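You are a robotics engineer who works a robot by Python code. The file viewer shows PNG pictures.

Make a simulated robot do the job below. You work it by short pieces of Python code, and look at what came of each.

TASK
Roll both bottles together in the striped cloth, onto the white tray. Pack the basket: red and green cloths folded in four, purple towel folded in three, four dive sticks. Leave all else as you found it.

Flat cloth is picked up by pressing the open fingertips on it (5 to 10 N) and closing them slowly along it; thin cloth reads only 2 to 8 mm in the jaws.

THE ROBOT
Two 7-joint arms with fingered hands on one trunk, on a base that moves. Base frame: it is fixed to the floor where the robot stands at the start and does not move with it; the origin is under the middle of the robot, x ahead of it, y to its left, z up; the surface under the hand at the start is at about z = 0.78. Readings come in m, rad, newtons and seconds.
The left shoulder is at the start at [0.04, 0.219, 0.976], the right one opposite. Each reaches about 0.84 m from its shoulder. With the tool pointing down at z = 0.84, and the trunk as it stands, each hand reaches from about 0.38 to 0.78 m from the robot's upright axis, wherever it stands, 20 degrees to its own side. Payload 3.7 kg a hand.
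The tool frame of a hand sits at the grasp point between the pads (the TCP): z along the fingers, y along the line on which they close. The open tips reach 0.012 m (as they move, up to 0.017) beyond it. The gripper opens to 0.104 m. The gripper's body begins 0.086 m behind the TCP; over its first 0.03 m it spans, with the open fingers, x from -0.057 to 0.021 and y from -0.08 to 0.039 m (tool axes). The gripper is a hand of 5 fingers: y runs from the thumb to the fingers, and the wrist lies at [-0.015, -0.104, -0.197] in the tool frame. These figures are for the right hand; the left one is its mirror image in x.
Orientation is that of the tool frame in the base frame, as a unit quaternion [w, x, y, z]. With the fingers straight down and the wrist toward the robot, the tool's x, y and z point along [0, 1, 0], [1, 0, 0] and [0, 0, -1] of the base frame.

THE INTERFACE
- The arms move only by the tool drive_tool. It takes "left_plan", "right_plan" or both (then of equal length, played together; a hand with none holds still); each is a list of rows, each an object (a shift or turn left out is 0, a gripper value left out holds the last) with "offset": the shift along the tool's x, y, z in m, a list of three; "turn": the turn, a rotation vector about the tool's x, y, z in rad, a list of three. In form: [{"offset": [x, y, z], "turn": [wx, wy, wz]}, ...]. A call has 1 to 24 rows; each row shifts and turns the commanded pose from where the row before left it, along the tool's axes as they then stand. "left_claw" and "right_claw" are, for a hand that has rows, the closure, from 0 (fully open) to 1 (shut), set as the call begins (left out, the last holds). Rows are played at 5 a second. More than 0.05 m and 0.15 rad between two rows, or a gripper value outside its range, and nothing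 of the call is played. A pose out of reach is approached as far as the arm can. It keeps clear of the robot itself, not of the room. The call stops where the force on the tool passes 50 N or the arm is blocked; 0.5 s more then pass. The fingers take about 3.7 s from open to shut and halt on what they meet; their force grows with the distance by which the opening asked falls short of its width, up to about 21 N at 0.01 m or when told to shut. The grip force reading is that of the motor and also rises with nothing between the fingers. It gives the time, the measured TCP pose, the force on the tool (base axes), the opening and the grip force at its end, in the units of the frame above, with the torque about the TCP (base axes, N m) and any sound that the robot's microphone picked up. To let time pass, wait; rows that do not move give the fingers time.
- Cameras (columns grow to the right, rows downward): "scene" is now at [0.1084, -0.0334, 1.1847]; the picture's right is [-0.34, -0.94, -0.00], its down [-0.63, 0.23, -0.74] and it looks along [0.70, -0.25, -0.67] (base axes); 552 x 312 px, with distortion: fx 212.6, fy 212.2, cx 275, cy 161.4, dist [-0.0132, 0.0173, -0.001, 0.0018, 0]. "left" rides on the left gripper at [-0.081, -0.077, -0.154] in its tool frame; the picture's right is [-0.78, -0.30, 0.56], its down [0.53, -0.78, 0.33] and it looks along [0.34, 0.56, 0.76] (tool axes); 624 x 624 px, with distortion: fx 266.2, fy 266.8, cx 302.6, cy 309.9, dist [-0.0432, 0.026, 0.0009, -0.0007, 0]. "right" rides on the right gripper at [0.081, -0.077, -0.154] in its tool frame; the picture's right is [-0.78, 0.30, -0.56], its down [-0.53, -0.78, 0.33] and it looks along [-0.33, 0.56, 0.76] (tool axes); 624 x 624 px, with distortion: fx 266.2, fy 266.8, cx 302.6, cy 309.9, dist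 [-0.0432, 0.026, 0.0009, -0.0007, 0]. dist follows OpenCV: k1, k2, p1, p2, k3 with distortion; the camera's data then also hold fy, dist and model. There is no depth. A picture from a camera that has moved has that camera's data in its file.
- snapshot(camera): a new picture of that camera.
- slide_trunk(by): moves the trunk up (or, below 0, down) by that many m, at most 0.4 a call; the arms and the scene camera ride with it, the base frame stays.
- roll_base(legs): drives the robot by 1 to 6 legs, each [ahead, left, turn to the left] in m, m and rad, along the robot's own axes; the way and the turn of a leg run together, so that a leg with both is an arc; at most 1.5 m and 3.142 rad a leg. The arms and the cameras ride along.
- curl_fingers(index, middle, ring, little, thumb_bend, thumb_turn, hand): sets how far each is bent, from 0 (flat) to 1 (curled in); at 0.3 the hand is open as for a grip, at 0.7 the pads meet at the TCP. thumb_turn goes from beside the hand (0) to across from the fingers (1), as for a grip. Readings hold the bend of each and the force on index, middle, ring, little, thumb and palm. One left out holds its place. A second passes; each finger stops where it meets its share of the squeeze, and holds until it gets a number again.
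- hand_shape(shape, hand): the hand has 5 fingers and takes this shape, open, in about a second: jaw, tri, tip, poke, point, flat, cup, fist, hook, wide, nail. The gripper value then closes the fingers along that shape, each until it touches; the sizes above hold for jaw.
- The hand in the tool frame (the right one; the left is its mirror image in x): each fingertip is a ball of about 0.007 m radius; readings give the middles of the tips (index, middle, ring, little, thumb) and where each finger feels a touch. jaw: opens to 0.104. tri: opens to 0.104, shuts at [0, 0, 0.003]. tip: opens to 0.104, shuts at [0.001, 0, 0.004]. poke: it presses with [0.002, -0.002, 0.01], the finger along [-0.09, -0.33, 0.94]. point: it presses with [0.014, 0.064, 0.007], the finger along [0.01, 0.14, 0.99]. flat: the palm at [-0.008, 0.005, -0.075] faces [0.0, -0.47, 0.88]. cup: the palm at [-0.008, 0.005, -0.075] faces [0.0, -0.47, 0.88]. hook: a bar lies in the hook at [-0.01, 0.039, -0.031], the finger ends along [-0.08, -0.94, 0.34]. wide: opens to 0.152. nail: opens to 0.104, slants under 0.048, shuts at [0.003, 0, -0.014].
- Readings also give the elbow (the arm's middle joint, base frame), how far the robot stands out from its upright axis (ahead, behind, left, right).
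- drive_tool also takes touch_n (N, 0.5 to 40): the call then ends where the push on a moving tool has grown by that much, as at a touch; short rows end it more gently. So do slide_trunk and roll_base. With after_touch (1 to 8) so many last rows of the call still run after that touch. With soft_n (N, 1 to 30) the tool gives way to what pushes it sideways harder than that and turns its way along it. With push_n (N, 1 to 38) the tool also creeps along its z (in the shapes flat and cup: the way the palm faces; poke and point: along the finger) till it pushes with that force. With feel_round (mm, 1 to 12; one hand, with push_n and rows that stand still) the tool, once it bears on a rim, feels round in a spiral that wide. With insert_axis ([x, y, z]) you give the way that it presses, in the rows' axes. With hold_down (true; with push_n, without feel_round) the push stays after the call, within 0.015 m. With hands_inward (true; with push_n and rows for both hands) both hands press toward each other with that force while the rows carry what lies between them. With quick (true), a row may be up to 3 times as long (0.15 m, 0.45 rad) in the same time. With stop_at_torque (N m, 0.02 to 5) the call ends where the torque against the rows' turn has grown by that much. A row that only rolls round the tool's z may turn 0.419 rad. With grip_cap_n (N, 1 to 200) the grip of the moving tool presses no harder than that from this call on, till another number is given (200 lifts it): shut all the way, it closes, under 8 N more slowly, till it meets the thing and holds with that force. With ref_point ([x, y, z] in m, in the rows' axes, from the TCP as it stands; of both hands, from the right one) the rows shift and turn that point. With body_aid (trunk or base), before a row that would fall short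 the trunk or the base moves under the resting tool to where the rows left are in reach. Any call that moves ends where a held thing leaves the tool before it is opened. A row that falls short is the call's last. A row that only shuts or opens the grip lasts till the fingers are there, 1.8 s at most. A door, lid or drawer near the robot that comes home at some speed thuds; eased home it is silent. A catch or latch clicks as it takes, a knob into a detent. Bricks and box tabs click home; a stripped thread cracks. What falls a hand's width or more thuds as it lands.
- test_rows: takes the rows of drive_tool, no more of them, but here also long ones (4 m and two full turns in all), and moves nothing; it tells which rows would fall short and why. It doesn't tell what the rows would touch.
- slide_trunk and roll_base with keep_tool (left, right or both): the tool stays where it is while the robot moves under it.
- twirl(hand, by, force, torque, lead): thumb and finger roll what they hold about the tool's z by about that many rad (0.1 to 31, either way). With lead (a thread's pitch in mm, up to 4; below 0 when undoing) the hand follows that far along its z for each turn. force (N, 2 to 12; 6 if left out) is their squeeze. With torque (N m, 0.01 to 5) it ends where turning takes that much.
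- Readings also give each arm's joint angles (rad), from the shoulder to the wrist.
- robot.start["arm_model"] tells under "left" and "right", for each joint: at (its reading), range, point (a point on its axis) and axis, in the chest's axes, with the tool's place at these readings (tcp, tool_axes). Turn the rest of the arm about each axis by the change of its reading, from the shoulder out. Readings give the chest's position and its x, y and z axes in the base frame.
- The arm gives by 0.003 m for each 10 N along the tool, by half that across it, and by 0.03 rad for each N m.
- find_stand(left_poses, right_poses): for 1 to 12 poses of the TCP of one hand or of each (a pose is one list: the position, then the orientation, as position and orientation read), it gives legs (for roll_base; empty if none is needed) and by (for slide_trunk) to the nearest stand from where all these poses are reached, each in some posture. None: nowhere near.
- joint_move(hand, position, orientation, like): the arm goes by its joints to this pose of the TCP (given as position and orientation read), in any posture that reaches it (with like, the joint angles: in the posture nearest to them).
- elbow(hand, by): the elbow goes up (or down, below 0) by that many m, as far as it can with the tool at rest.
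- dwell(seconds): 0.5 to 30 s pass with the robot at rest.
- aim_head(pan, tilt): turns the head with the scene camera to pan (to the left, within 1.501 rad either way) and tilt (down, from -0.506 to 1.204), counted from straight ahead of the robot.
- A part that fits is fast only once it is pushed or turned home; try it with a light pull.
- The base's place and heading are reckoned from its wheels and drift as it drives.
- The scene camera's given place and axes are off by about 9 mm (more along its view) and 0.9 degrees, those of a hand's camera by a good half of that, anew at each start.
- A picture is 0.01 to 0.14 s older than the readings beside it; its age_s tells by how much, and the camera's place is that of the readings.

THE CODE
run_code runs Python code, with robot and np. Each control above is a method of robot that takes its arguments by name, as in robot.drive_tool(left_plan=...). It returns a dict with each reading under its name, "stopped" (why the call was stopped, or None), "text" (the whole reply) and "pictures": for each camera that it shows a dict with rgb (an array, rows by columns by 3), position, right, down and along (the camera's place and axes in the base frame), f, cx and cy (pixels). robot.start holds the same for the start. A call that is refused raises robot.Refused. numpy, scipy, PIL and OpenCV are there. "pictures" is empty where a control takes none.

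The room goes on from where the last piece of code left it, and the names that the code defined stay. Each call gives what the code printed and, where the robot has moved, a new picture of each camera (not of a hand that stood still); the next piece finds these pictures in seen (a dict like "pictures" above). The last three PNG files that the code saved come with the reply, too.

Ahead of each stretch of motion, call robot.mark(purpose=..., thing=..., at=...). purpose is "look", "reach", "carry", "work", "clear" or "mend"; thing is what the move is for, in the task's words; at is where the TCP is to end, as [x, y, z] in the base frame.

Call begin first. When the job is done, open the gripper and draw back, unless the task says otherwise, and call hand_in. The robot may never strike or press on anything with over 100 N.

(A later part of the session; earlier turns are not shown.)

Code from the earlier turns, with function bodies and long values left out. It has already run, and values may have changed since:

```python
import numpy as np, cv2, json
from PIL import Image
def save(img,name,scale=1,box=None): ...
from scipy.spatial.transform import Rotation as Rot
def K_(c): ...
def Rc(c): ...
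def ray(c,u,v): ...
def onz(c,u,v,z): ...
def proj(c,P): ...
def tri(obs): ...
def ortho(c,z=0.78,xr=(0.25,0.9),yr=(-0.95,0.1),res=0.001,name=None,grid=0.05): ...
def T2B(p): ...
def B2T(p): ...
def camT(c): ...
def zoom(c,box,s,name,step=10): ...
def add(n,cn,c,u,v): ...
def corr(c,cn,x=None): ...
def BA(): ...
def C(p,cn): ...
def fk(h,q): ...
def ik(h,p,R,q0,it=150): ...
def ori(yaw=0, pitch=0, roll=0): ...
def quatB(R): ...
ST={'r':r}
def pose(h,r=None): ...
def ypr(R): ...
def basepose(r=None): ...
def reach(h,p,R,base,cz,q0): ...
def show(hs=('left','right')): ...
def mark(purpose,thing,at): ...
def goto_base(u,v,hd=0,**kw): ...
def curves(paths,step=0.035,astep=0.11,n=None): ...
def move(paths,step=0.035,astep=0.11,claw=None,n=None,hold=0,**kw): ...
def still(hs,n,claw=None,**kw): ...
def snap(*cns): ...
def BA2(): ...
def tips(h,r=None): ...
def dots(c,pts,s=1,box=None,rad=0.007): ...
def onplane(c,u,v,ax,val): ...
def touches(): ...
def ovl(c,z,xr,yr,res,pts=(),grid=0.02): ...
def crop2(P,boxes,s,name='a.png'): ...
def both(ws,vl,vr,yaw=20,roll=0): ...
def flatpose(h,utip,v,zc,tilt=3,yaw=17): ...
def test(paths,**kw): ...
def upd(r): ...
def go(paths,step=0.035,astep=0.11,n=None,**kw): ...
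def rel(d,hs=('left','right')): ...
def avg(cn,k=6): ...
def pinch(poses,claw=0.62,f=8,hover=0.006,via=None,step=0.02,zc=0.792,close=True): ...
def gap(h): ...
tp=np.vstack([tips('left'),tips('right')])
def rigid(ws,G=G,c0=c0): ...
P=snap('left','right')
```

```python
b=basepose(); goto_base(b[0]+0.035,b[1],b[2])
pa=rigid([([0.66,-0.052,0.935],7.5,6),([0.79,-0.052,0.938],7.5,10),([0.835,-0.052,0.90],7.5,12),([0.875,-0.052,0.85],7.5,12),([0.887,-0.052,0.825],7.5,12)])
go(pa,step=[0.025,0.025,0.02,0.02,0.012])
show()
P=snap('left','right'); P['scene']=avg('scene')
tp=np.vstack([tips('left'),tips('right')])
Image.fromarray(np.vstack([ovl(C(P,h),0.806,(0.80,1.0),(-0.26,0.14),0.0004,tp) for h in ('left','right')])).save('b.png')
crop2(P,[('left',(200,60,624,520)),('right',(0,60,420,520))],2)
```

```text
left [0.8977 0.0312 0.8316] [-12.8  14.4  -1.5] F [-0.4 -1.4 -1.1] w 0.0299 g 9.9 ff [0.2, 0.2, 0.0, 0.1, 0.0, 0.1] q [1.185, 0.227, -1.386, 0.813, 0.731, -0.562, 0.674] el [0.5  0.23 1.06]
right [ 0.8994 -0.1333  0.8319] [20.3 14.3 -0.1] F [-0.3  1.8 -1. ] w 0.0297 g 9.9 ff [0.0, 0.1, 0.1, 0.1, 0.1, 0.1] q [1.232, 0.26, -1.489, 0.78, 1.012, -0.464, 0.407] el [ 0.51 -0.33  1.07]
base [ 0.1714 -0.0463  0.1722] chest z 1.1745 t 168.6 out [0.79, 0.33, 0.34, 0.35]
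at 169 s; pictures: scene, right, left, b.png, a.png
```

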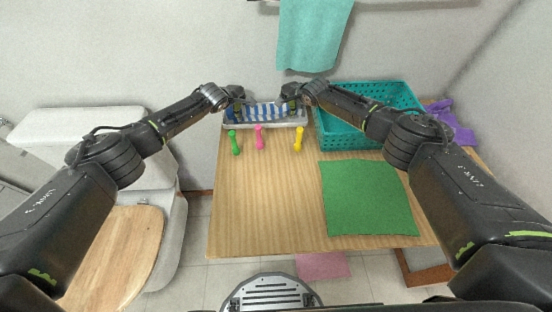

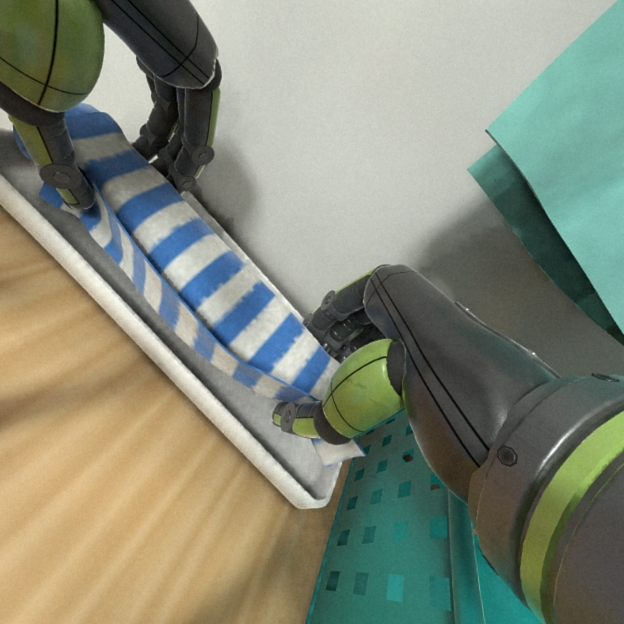

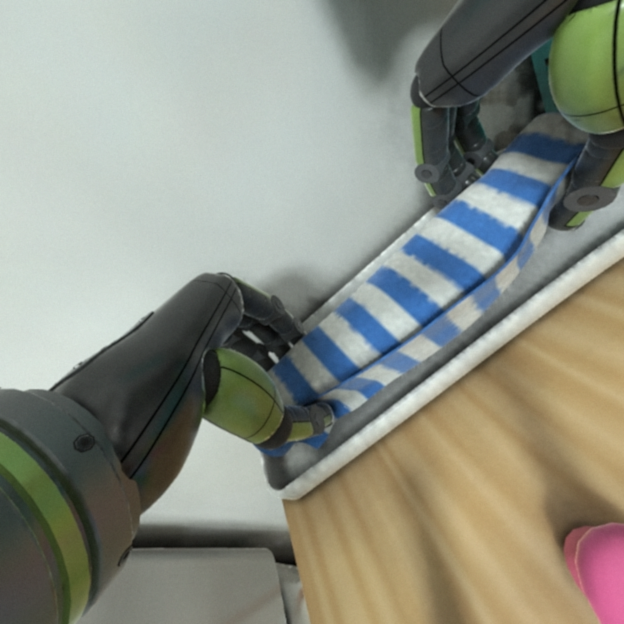

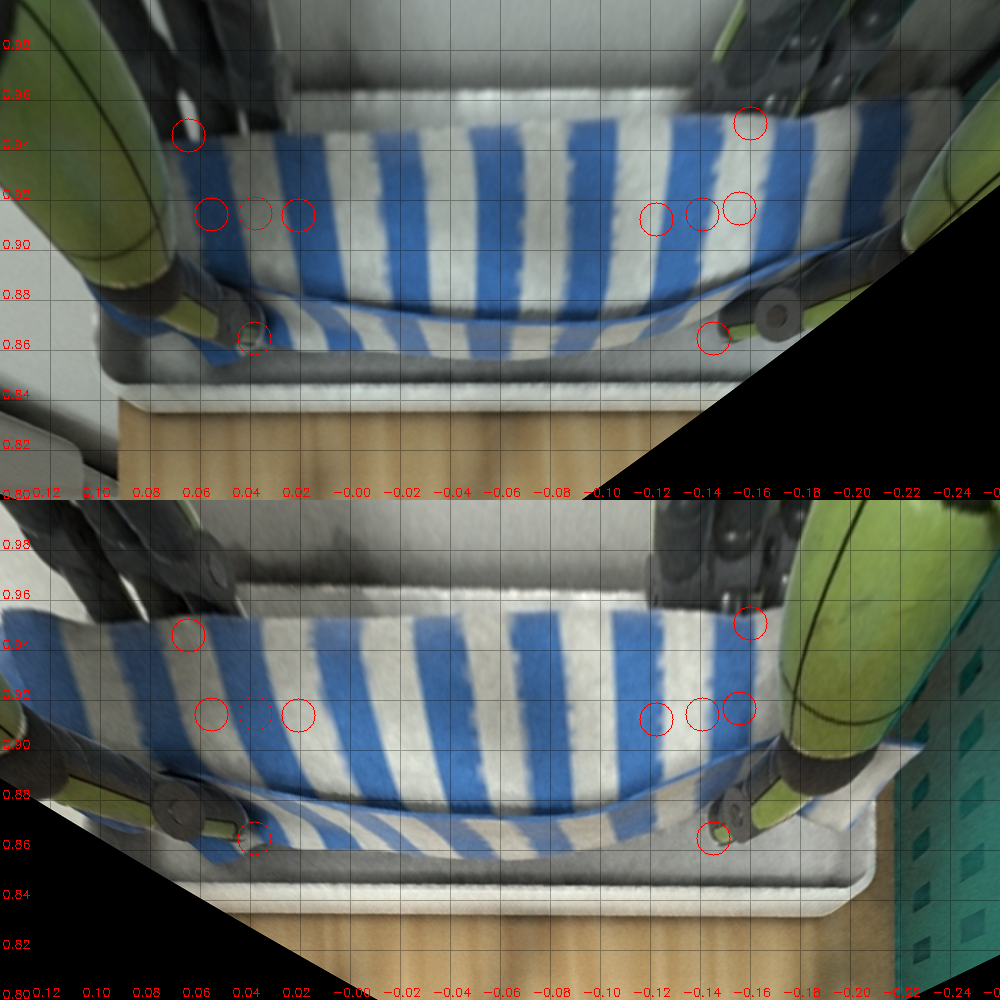

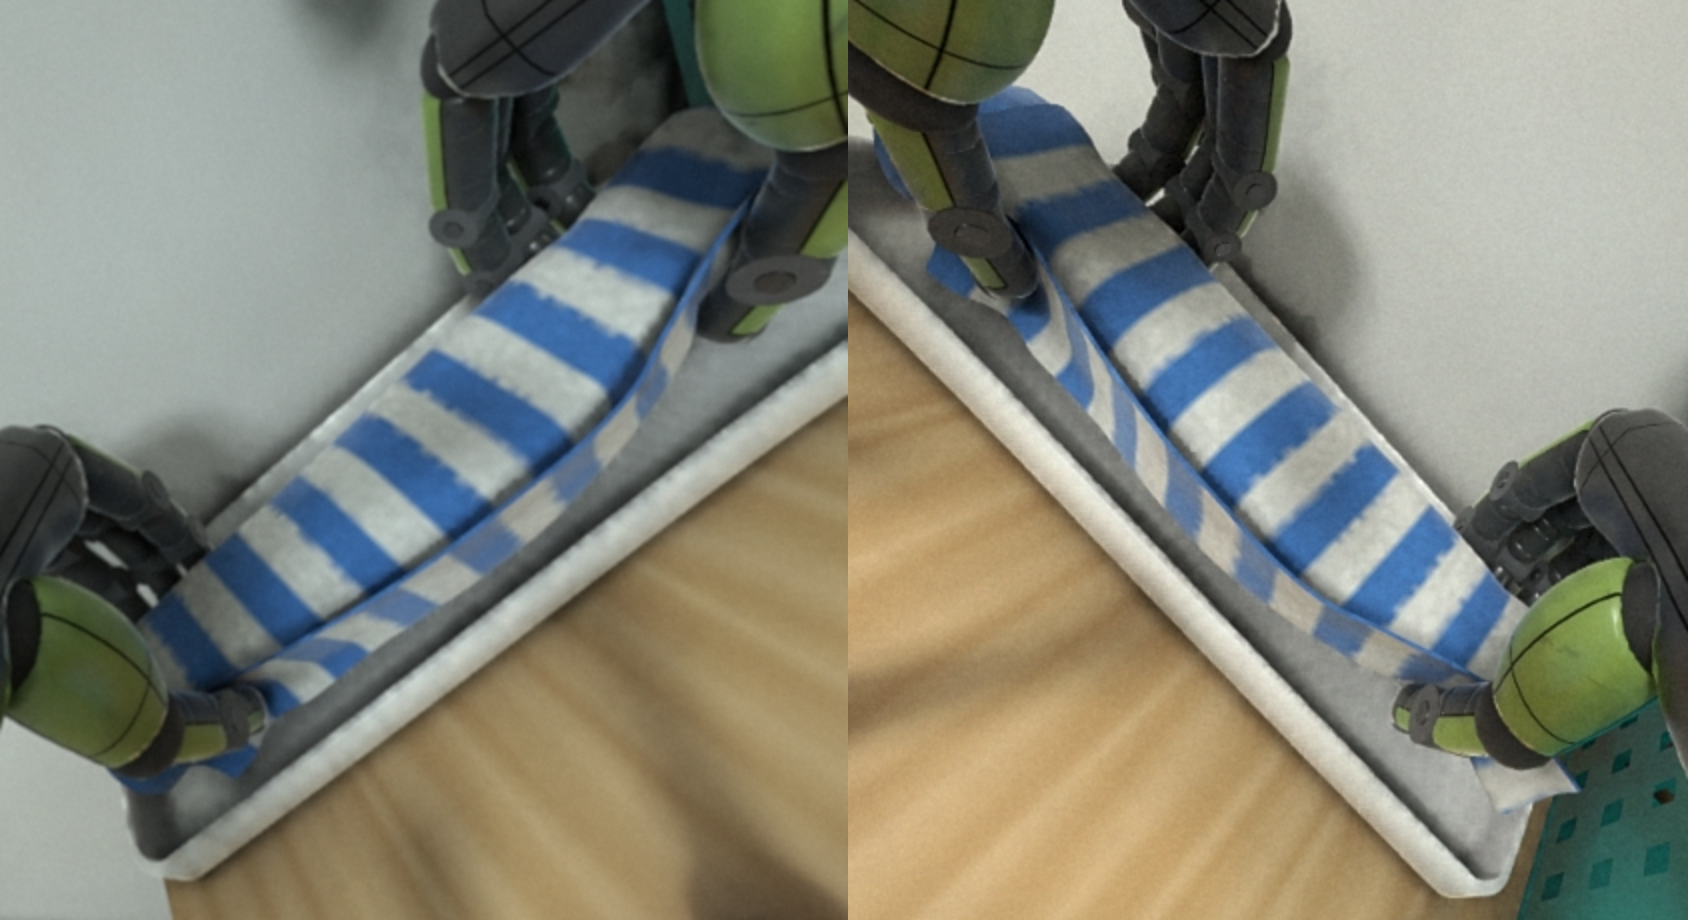

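```python
pa=rigid([([0.895,-0.050,0.814],7.5,12),([0.893,-0.049,0.803],7.5,12),([0.889,-0.049,0.793],7.5,12)])
go(pa,step=0.005,touch_n=3)
show(); touches()
P=snap('left','right')
crop2(P,[('left',(200,60,624,520)),('right',(0,60,420,520))],2)
```

```text
STOPPED: stopped in row 8 (left hand): the force on the tool changed by as much as was asked; the commanded pose now li
left [0.9005 0.034  0.8055] [-12.8  14.9  -1.4] F [ 0.1 -1.2  0.7] w 0.0301 g 10.8 ff [0.1, 0.2, 0.0, 0.1, 0.0, 0.0] q [1.15, 0.182, -1.381, 0.7, 0.742, -0.48, 0.627] el [0.5  0.21 1.05]
right [ 0.9015 -0.1301  0.8048] [20.3 14.3 -0.1] F [-0.6  1.1  0.2] w 0.0297 g 10.0 ff [0.1, 0.1, 0.0, 0.0, 0.0, 0.0] q [1.189, 0.192, -1.473, 0.646, 1.073, -0.403, 0.304] el [ 0.5  -0.31  1.06]
base [ 0.1714 -0.0463  0.1722] chest z 1.1745 t 171.1 out [0.79, 0.33, 0.33, 0.32]
[]
at 171 s; pictures: scene, right, left, a.png
```

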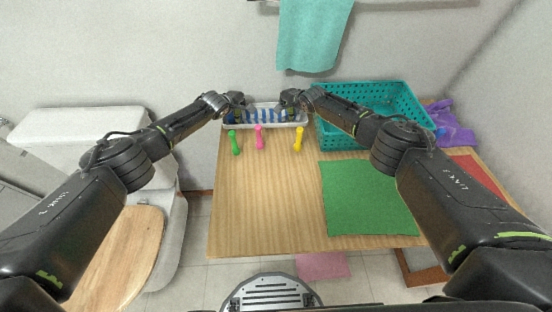

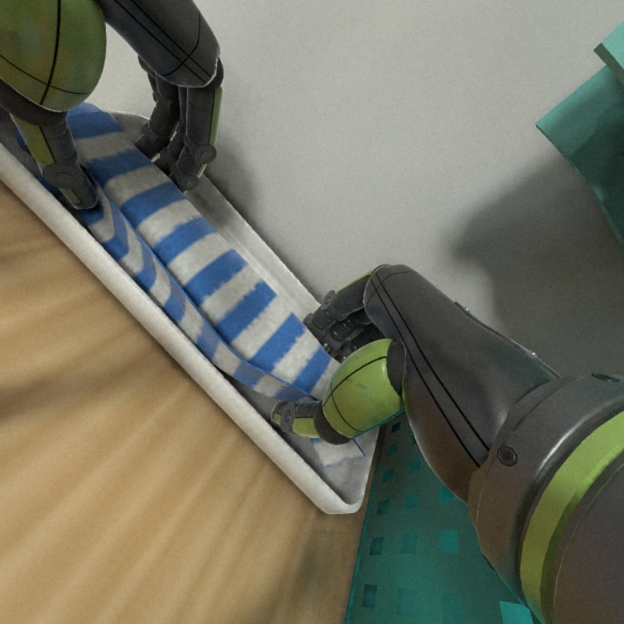

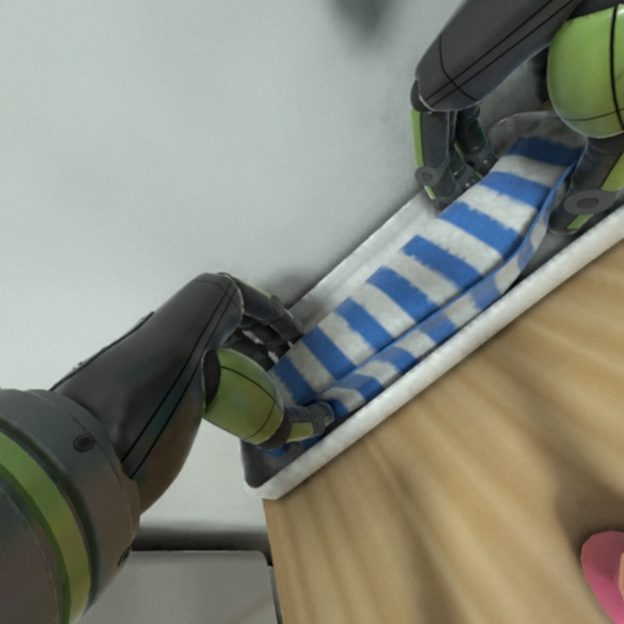

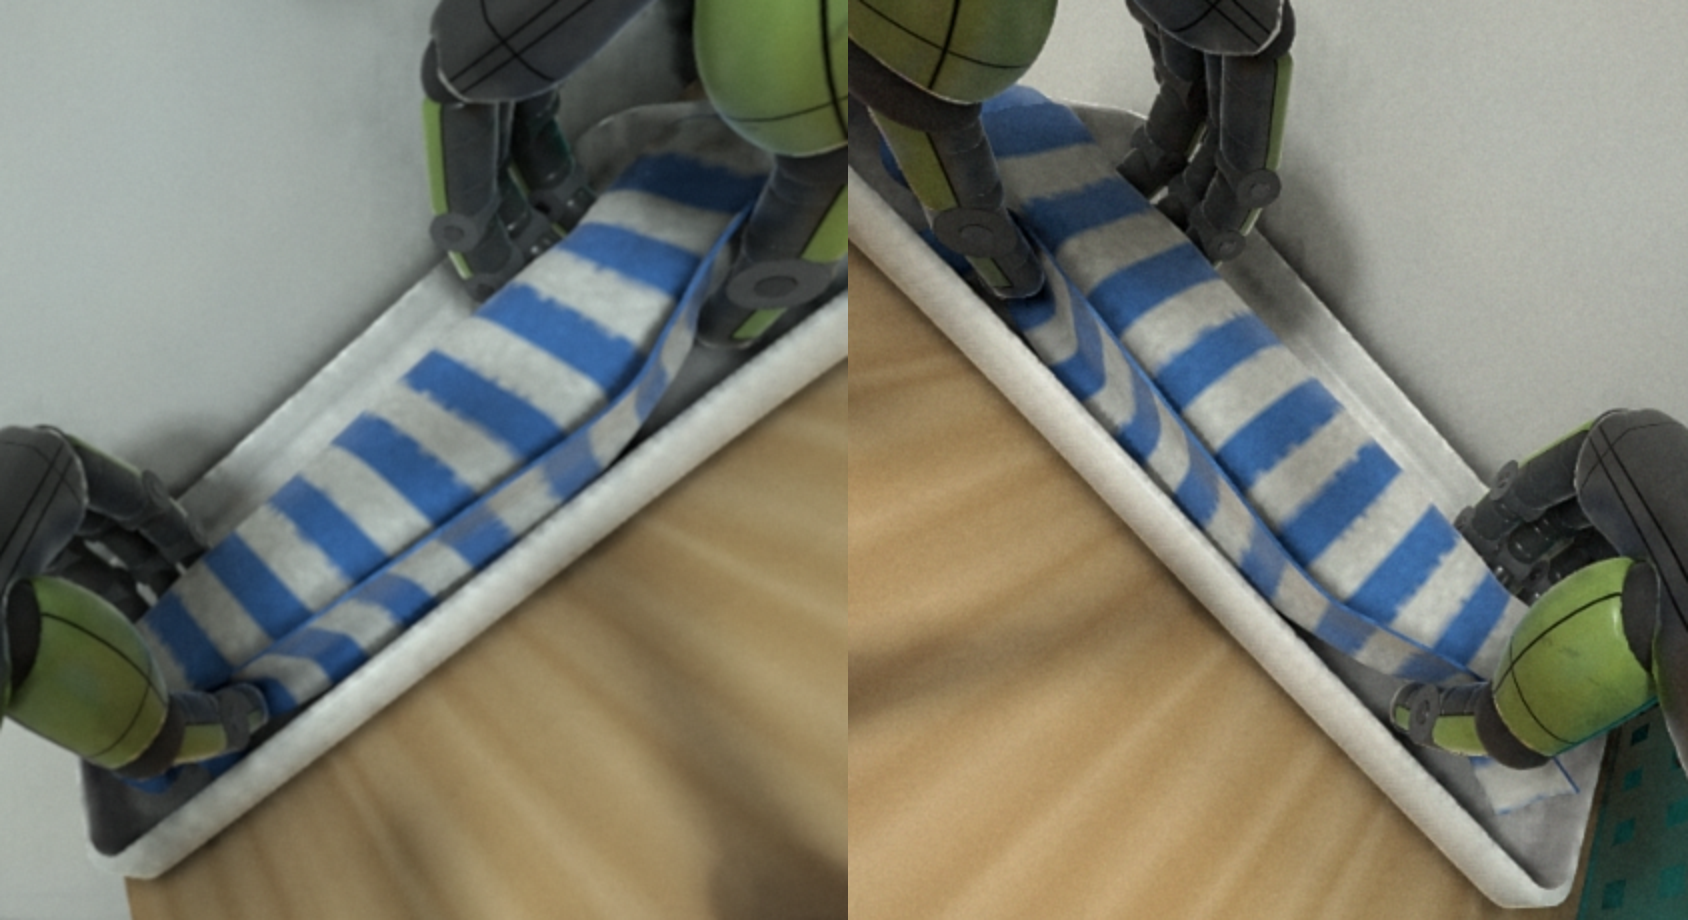

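```python
mark('clear','roll on the tray',[0.70,-0.20,0.95])
go(rel([-0.005,0,0.0]),n=3,hold=3,claw=0.47,grip_cap_n=200)
show()
go(rel([[-0.004,0,0.035],[-0.02,0,0.06]]),step=0.012)
P=snap('left','right')
crop2(P,[('left',(200,60,624,520)),('right',(0,60,420,520))],2)
Image.fromarray(np.vstack([ovl(C(P,h),0.80,(0.80,1.0),(-0.26,0.14),0.0004) for h in ('left','right')])).save('b.png')
```

```text
left [0.8961 0.0345 0.8053] [-12.8  14.9  -1.4] F [0.5 0.3 0.6] w 0.055 g 0.1 ff [0.1, 0.0, 0.0, 0.0, 0.5, 0.0] q [1.14, 0.202, -1.377, 0.747, 0.703, -0.496, 0.663] el [0.5  0.22 1.05]
right [ 0.8949 -0.1297  0.8062] [20.3 14.3 -0.1] F [-0.7  0.3 -0.1] w 0.0548 g 0.1 ff [0.2, 0.0, 0.1, 0.1, 0.1, 0.1] q [1.185, 0.229, -1.478, 0.724, 0.991, -0.419, 0.398] el [ 0.5  -0.32  1.06]
base [ 0.1714 -0.0463  0.1722] chest z 1.1745 t 173.1 out [0.79, 0.33, 0.34, 0.34]
at 175 s; pictures: scene, right, left, a.png, b.png
```

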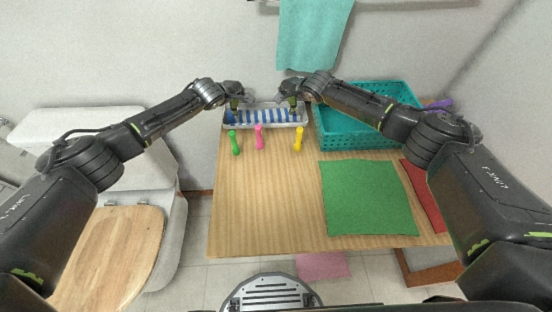

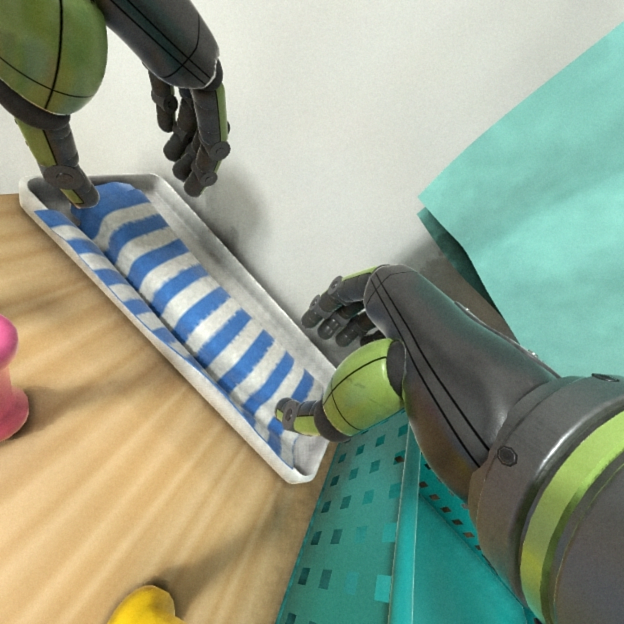

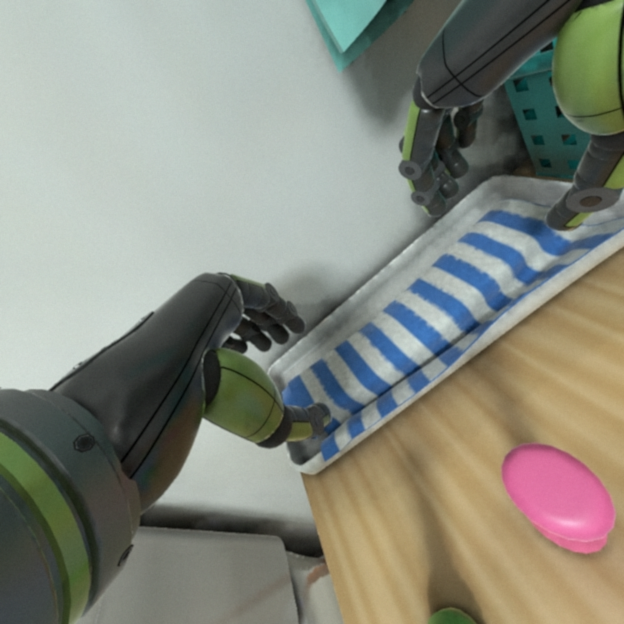

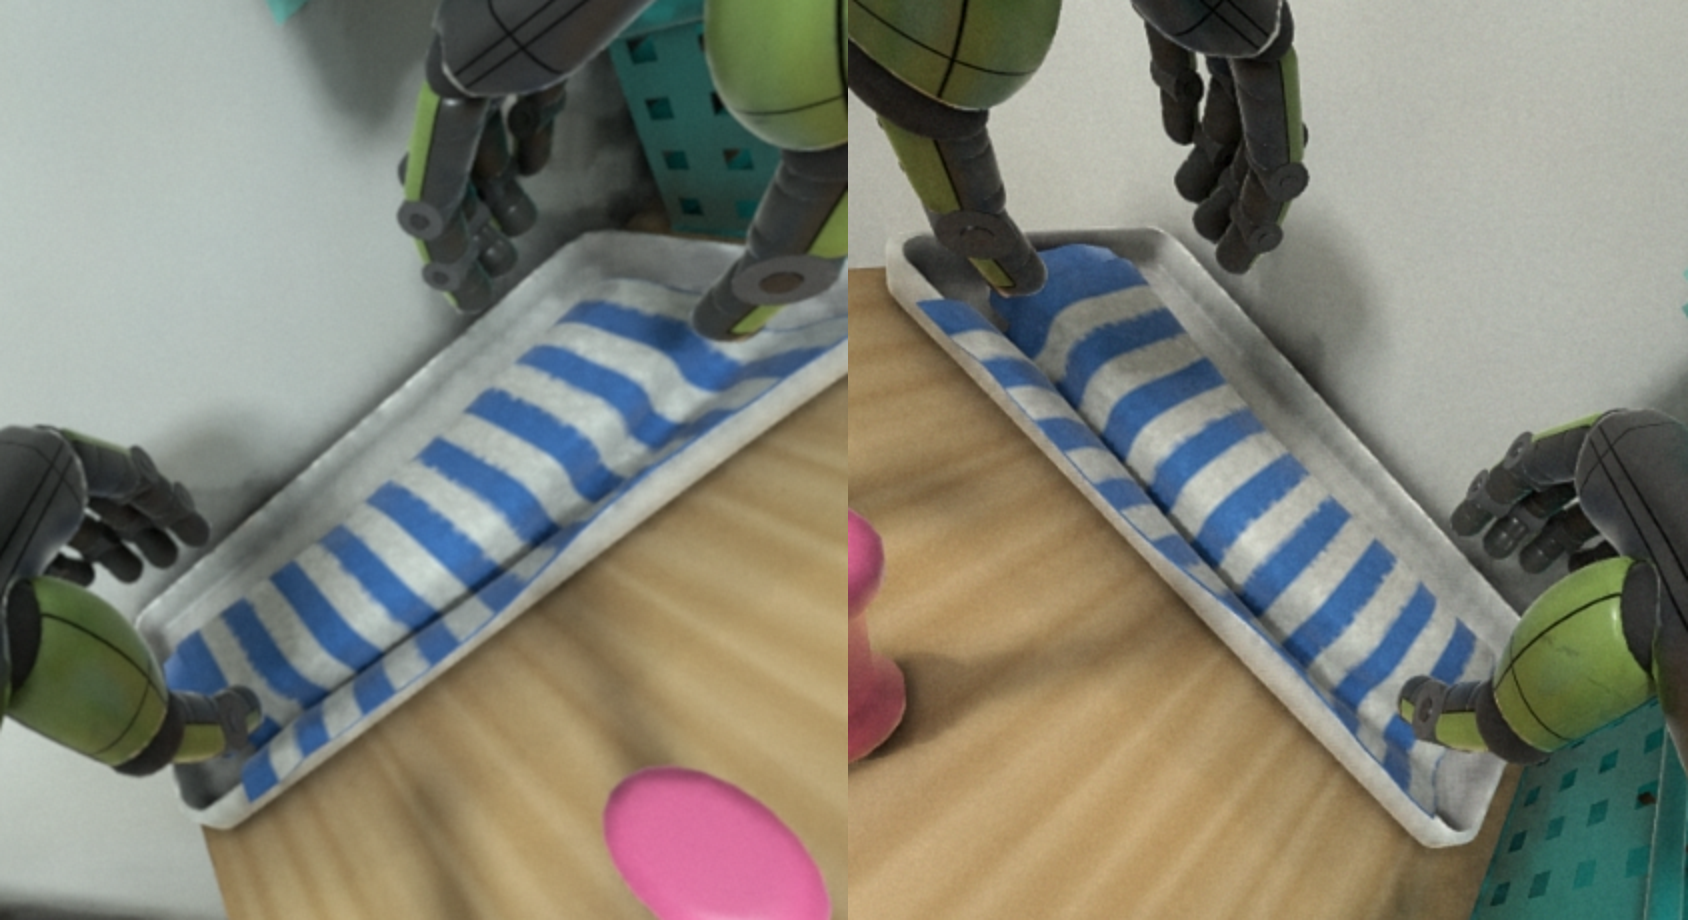

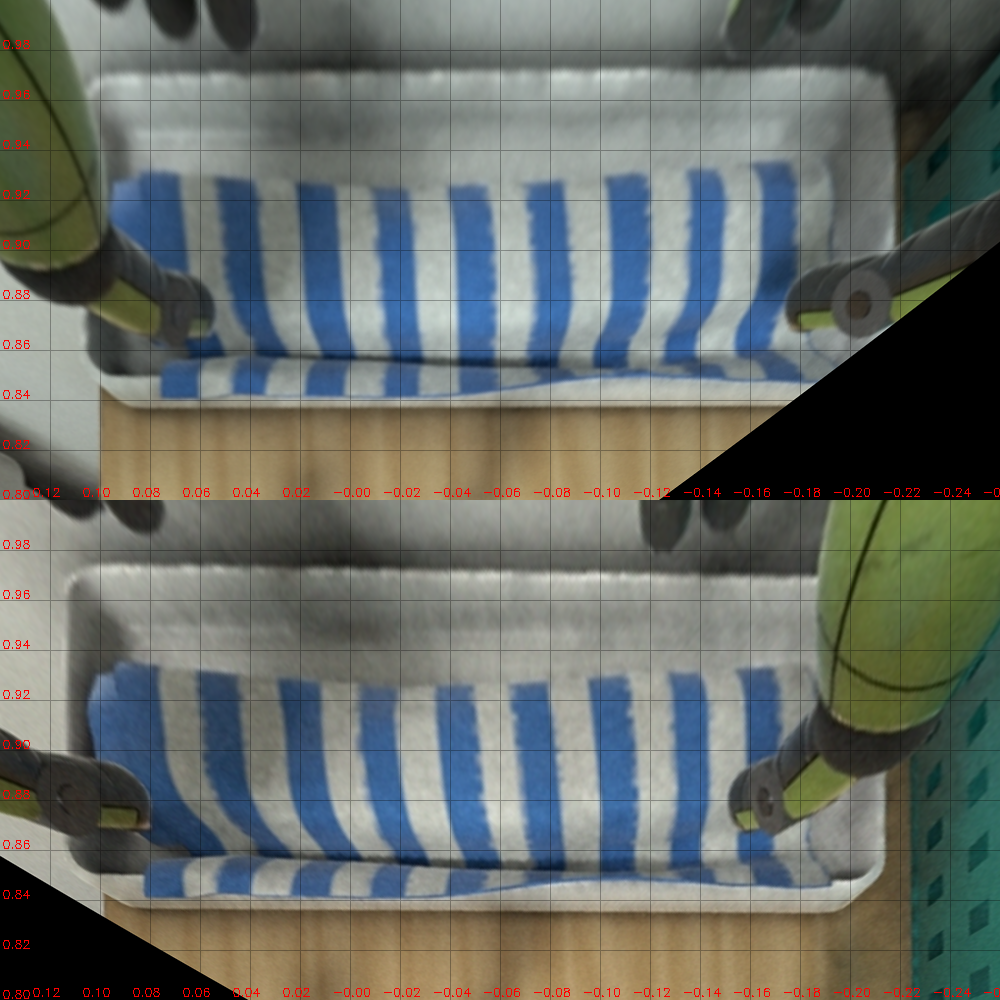

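```python
P={'left':avg('left',4),'right':avg('right',4),'scene':avg('scene')}
zoom(P['left'],(260,320,440,490),7,'a.png'); zoom(P['right'],(10,160,200,340),7,'b.png')
for h in ('left','right'): print(C(P,h)['position'])
```

```text
[ 0.7447 -0.0213  0.9994]
[ 0.7379 -0.0921  0.998 ]
at 175 s; pictures: a.png, b.png
```

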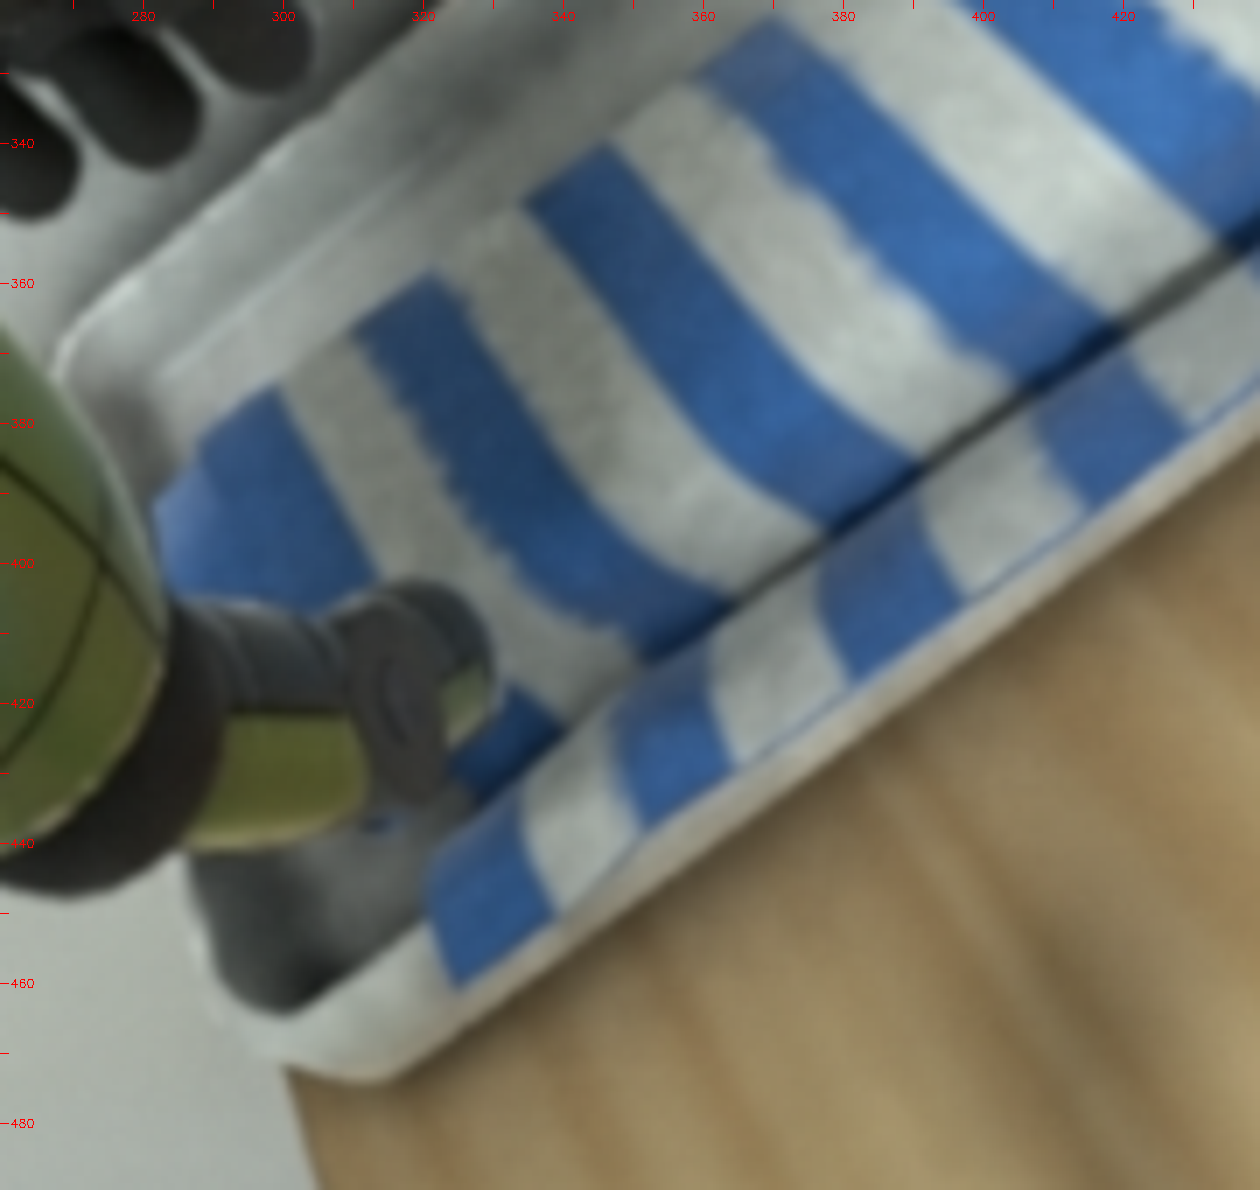

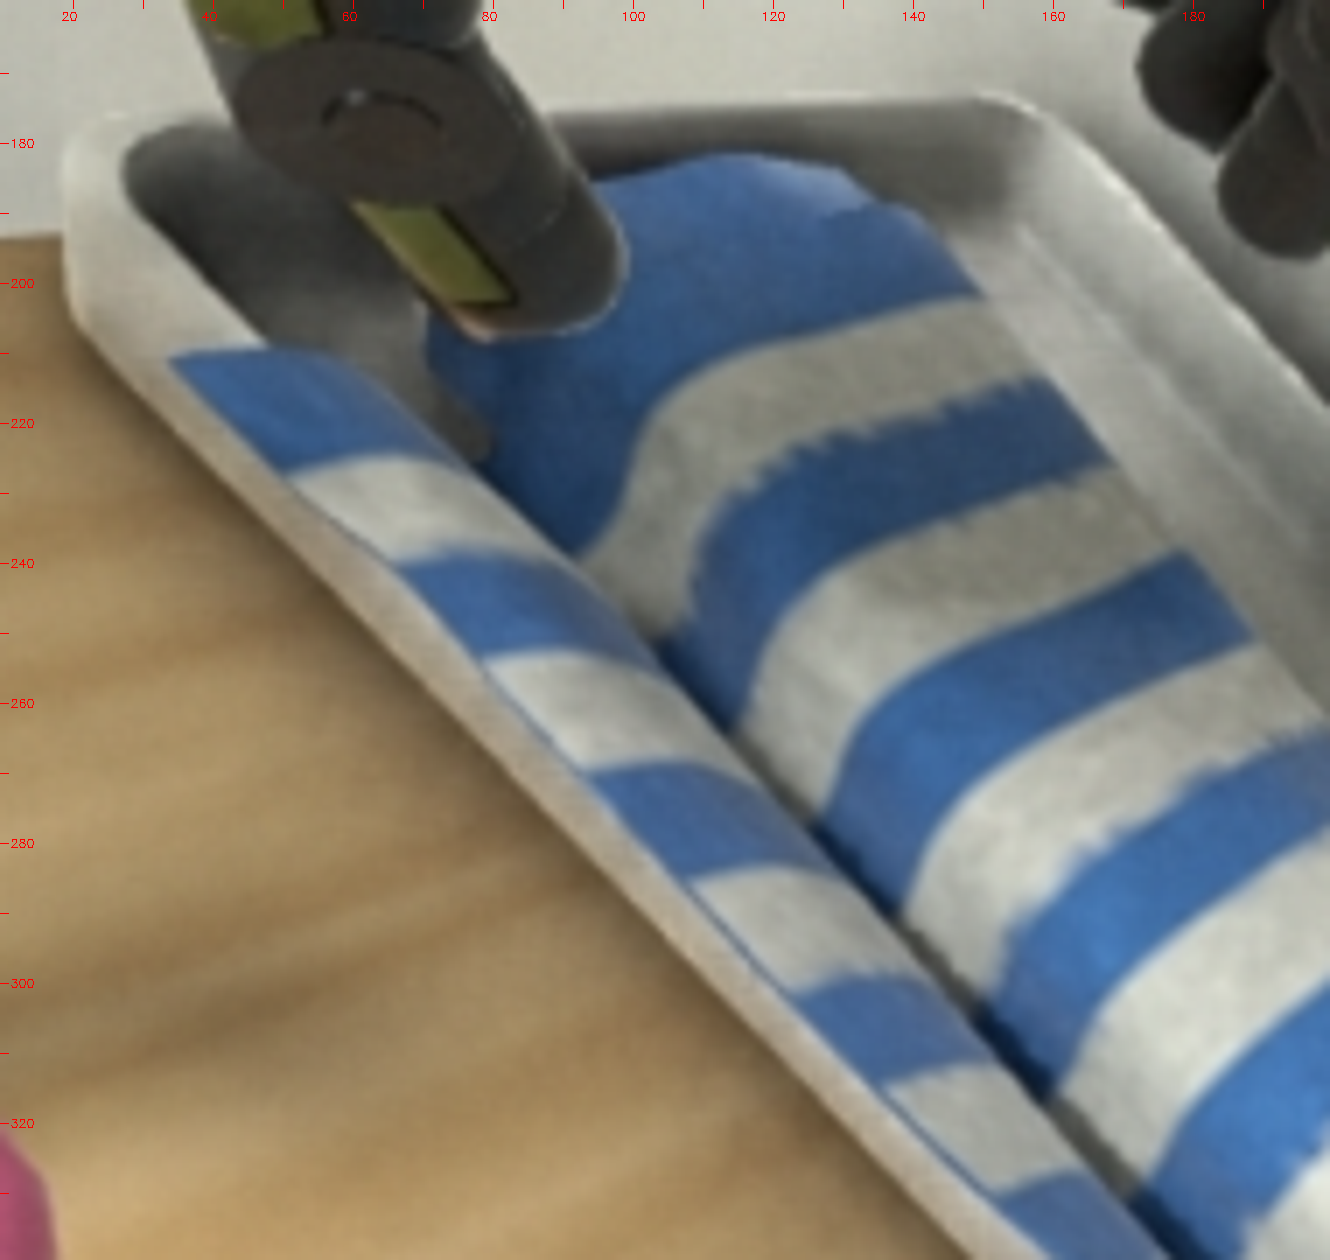

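```python
mark('mend','roll on the tray',[0.891,-0.138,0.80])
go({'left':[([0.890,0.036,0.84],ori(-13,7,-2)),([0.891,0.036,0.822],ori(-13,5,-2))],'right':[([0.890,-0.137,0.84],ori(13,7,2)),([0.891,-0.138,0.822],ori(13,5,2))]},step=0.007,claw=0.54)
go({'left':[[0.891,0.036,0.800]],'right':[[0.891,-0.138,0.800]]},step=0.005,touch_n=4)
show(); touches()
P=snap('left','right')
crop2(P,[('left',(200,60,624,520)),('right',(0,60,420,520))],2)
```

```text
left [0.8915 0.0357 0.8   ] [-13.3   5.   -1.9] F [ 0.5 -0.1  1.1] w 0.0469 g 0.0 ff [0.1, 0.0, 0.1, 0.0, 0.0, 0.1] q [1.187, 0.079, -1.292, 0.496, 1.019, -0.621, 0.272] el [0.51 0.18 1.06]
right [ 0.892  -0.1381  0.7998] [12.7  5.2  2.2] F [-0.  -0.3  1.1] w 0.0477 g 0.0 ff [0.1, 0.0, 0.0, 0.0, 0.1, 0.0] q [1.204, 0.124, -1.389, 0.539, 1.082, -0.602, 0.325] el [ 0.51 -0.29  1.06]
base [ 0.1715 -0.0464  0.1722] chest z 1.1745 t 180.1 out [0.79, 0.33, 0.3, 0.31]
[]
at 180 s; pictures: scene, right, left, a.png
```

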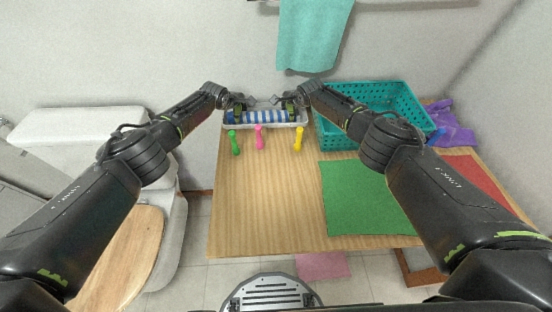

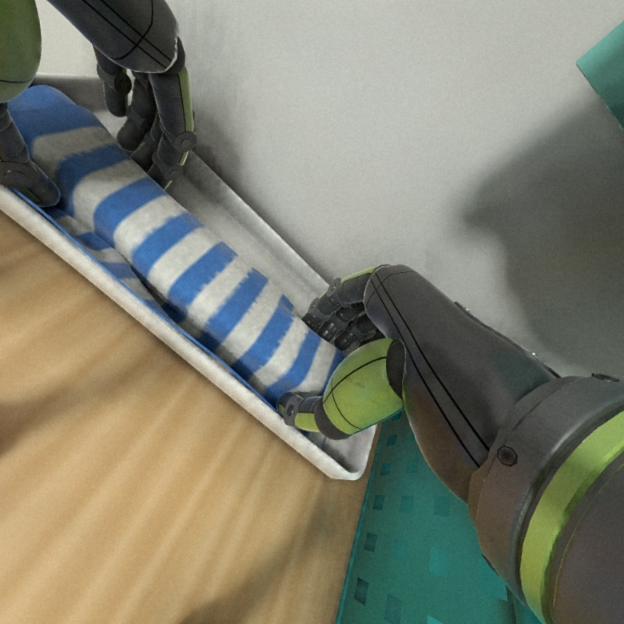

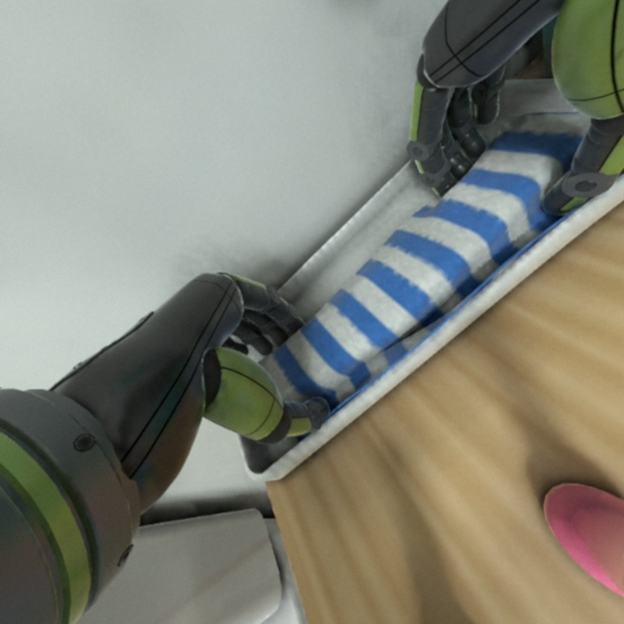

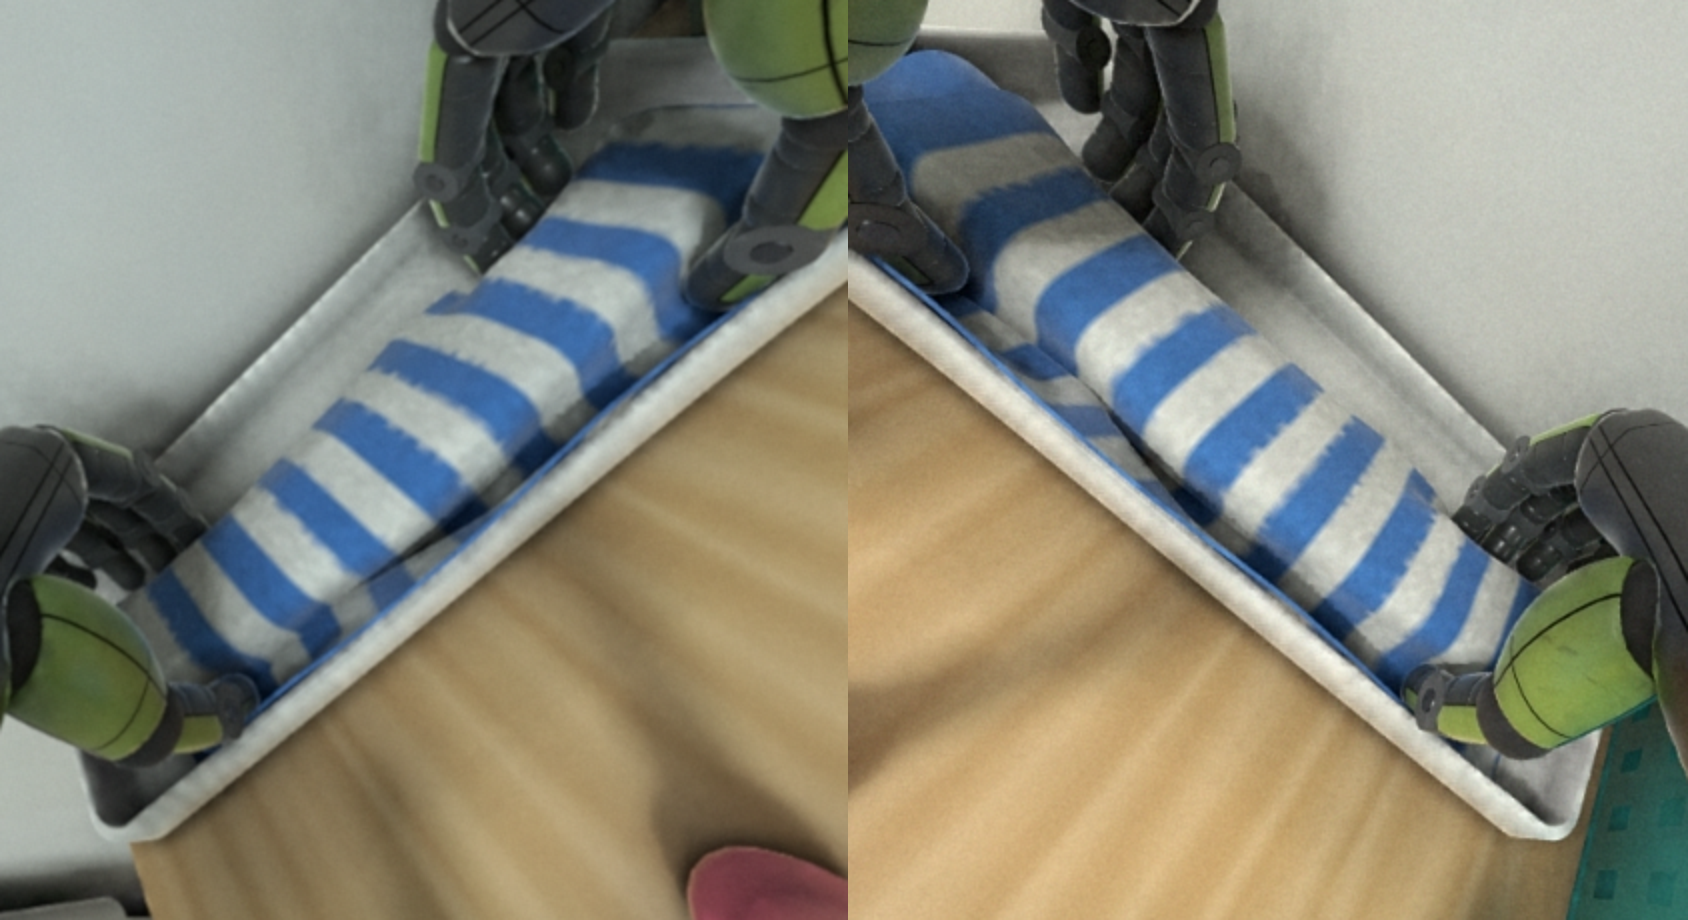

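```python
still(['left','right'],7,claw=1,grip_cap_n=9)
show(); print(ST['r']['left_fingertips'],ST['r']['right_fingertips'])
G2={h:pose(h) for h in ('left','right')}; c2=np.array([0.889,-0.051,0.796])
if min(gap('left'),gap('right'))>0.04 and min(ST['r'][h+'_grip_force'] for h in ('left','right'))>6:
    go(rigid([([0.893,-0.051,0.825],0,6),([0.905,-0.051,0.86],0,22)],G2,c2),step=0.01,astep=0.06)
    show()
P=snap('left','right')
crop2(P,[('left',(200,60,624,520)),('right',(0,60,420,520))],2)
```

```text
left [0.8914 0.0359 0.8004] [-13.3   5.   -1.8] F [-0.1 -0.5  1.7] w 0.0319 g 9.0 ff [0.0, 0.0, 0.0, 0.1, 0.0, 0.0] q [1.189, 0.079, -1.293, 0.494, 1.019, -0.621, 0.272] el [0.51 0.18 1.06]
right [ 0.8913 -0.1379  0.8006] [12.7  5.1  2.2] F [-0.2  0.6  1.6] w 0.0317 g 9.2 ff [0.0, 0.0, 0.0, 0.0, 0.0, 0.0] q [1.206, 0.126, -1.391, 0.545, 1.08, -0.606, 0.328] el [ 0.51 -0.29  1.06]
base [ 0.1714 -0.0463  0.1722] chest z 1.1747 t 183.5 out [0.78, 0.33, 0.3, 0.31]
[[-0.0062, 0.0226, 0.0043], [0.0107, 0.0187, 0.0054], [0.0281, 0.0164, 0.0012], [0.0424, 0.0149, -0.0109], [-0.0016, -0.032, 0.0031]] [[0.006, 0.0214, 0.005], [-0.0111, 0.0179, 0.0048], [-0.0289, 0.016, 0.0005], [-0.0422, 0.0138, -0.0116], [0.002, -0.0333, 0.0024]]
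left [0.9047 0.0357 0.8644] [-14.9  26.4   3.3] F [ 0.3 -0.5 -1.5] w 0.0317 g 8.8 ff [0.1, 0.0, 0.0, 0.0, 0.0, 0.1] q [1.129, 0.311, -1.335, 1.012, 0.265, -0.546, 0.984] el [0.49 0.25 1.05]
right [ 0.9053 -0.1377  0.8643] [14.5 26.5 -3.2] F [-0.2  0.6 -0.3] w 0.0312 g 8.5 ff [0.0, 0.0, 0.0, 0.0, 0.0, 0.1] q [1.152, 0.344, -1.391, 1.028, 0.267, -0.536, 1.045] el [ 0.49 -0.35  1.06]
base [ 0.1714 -0.0463  0.1722] chest z 1.1751 t 186.3 out [0.78, 0.33, 0.37, 0.38]
at 186 s; pictures: scene, right, left, a.png
```

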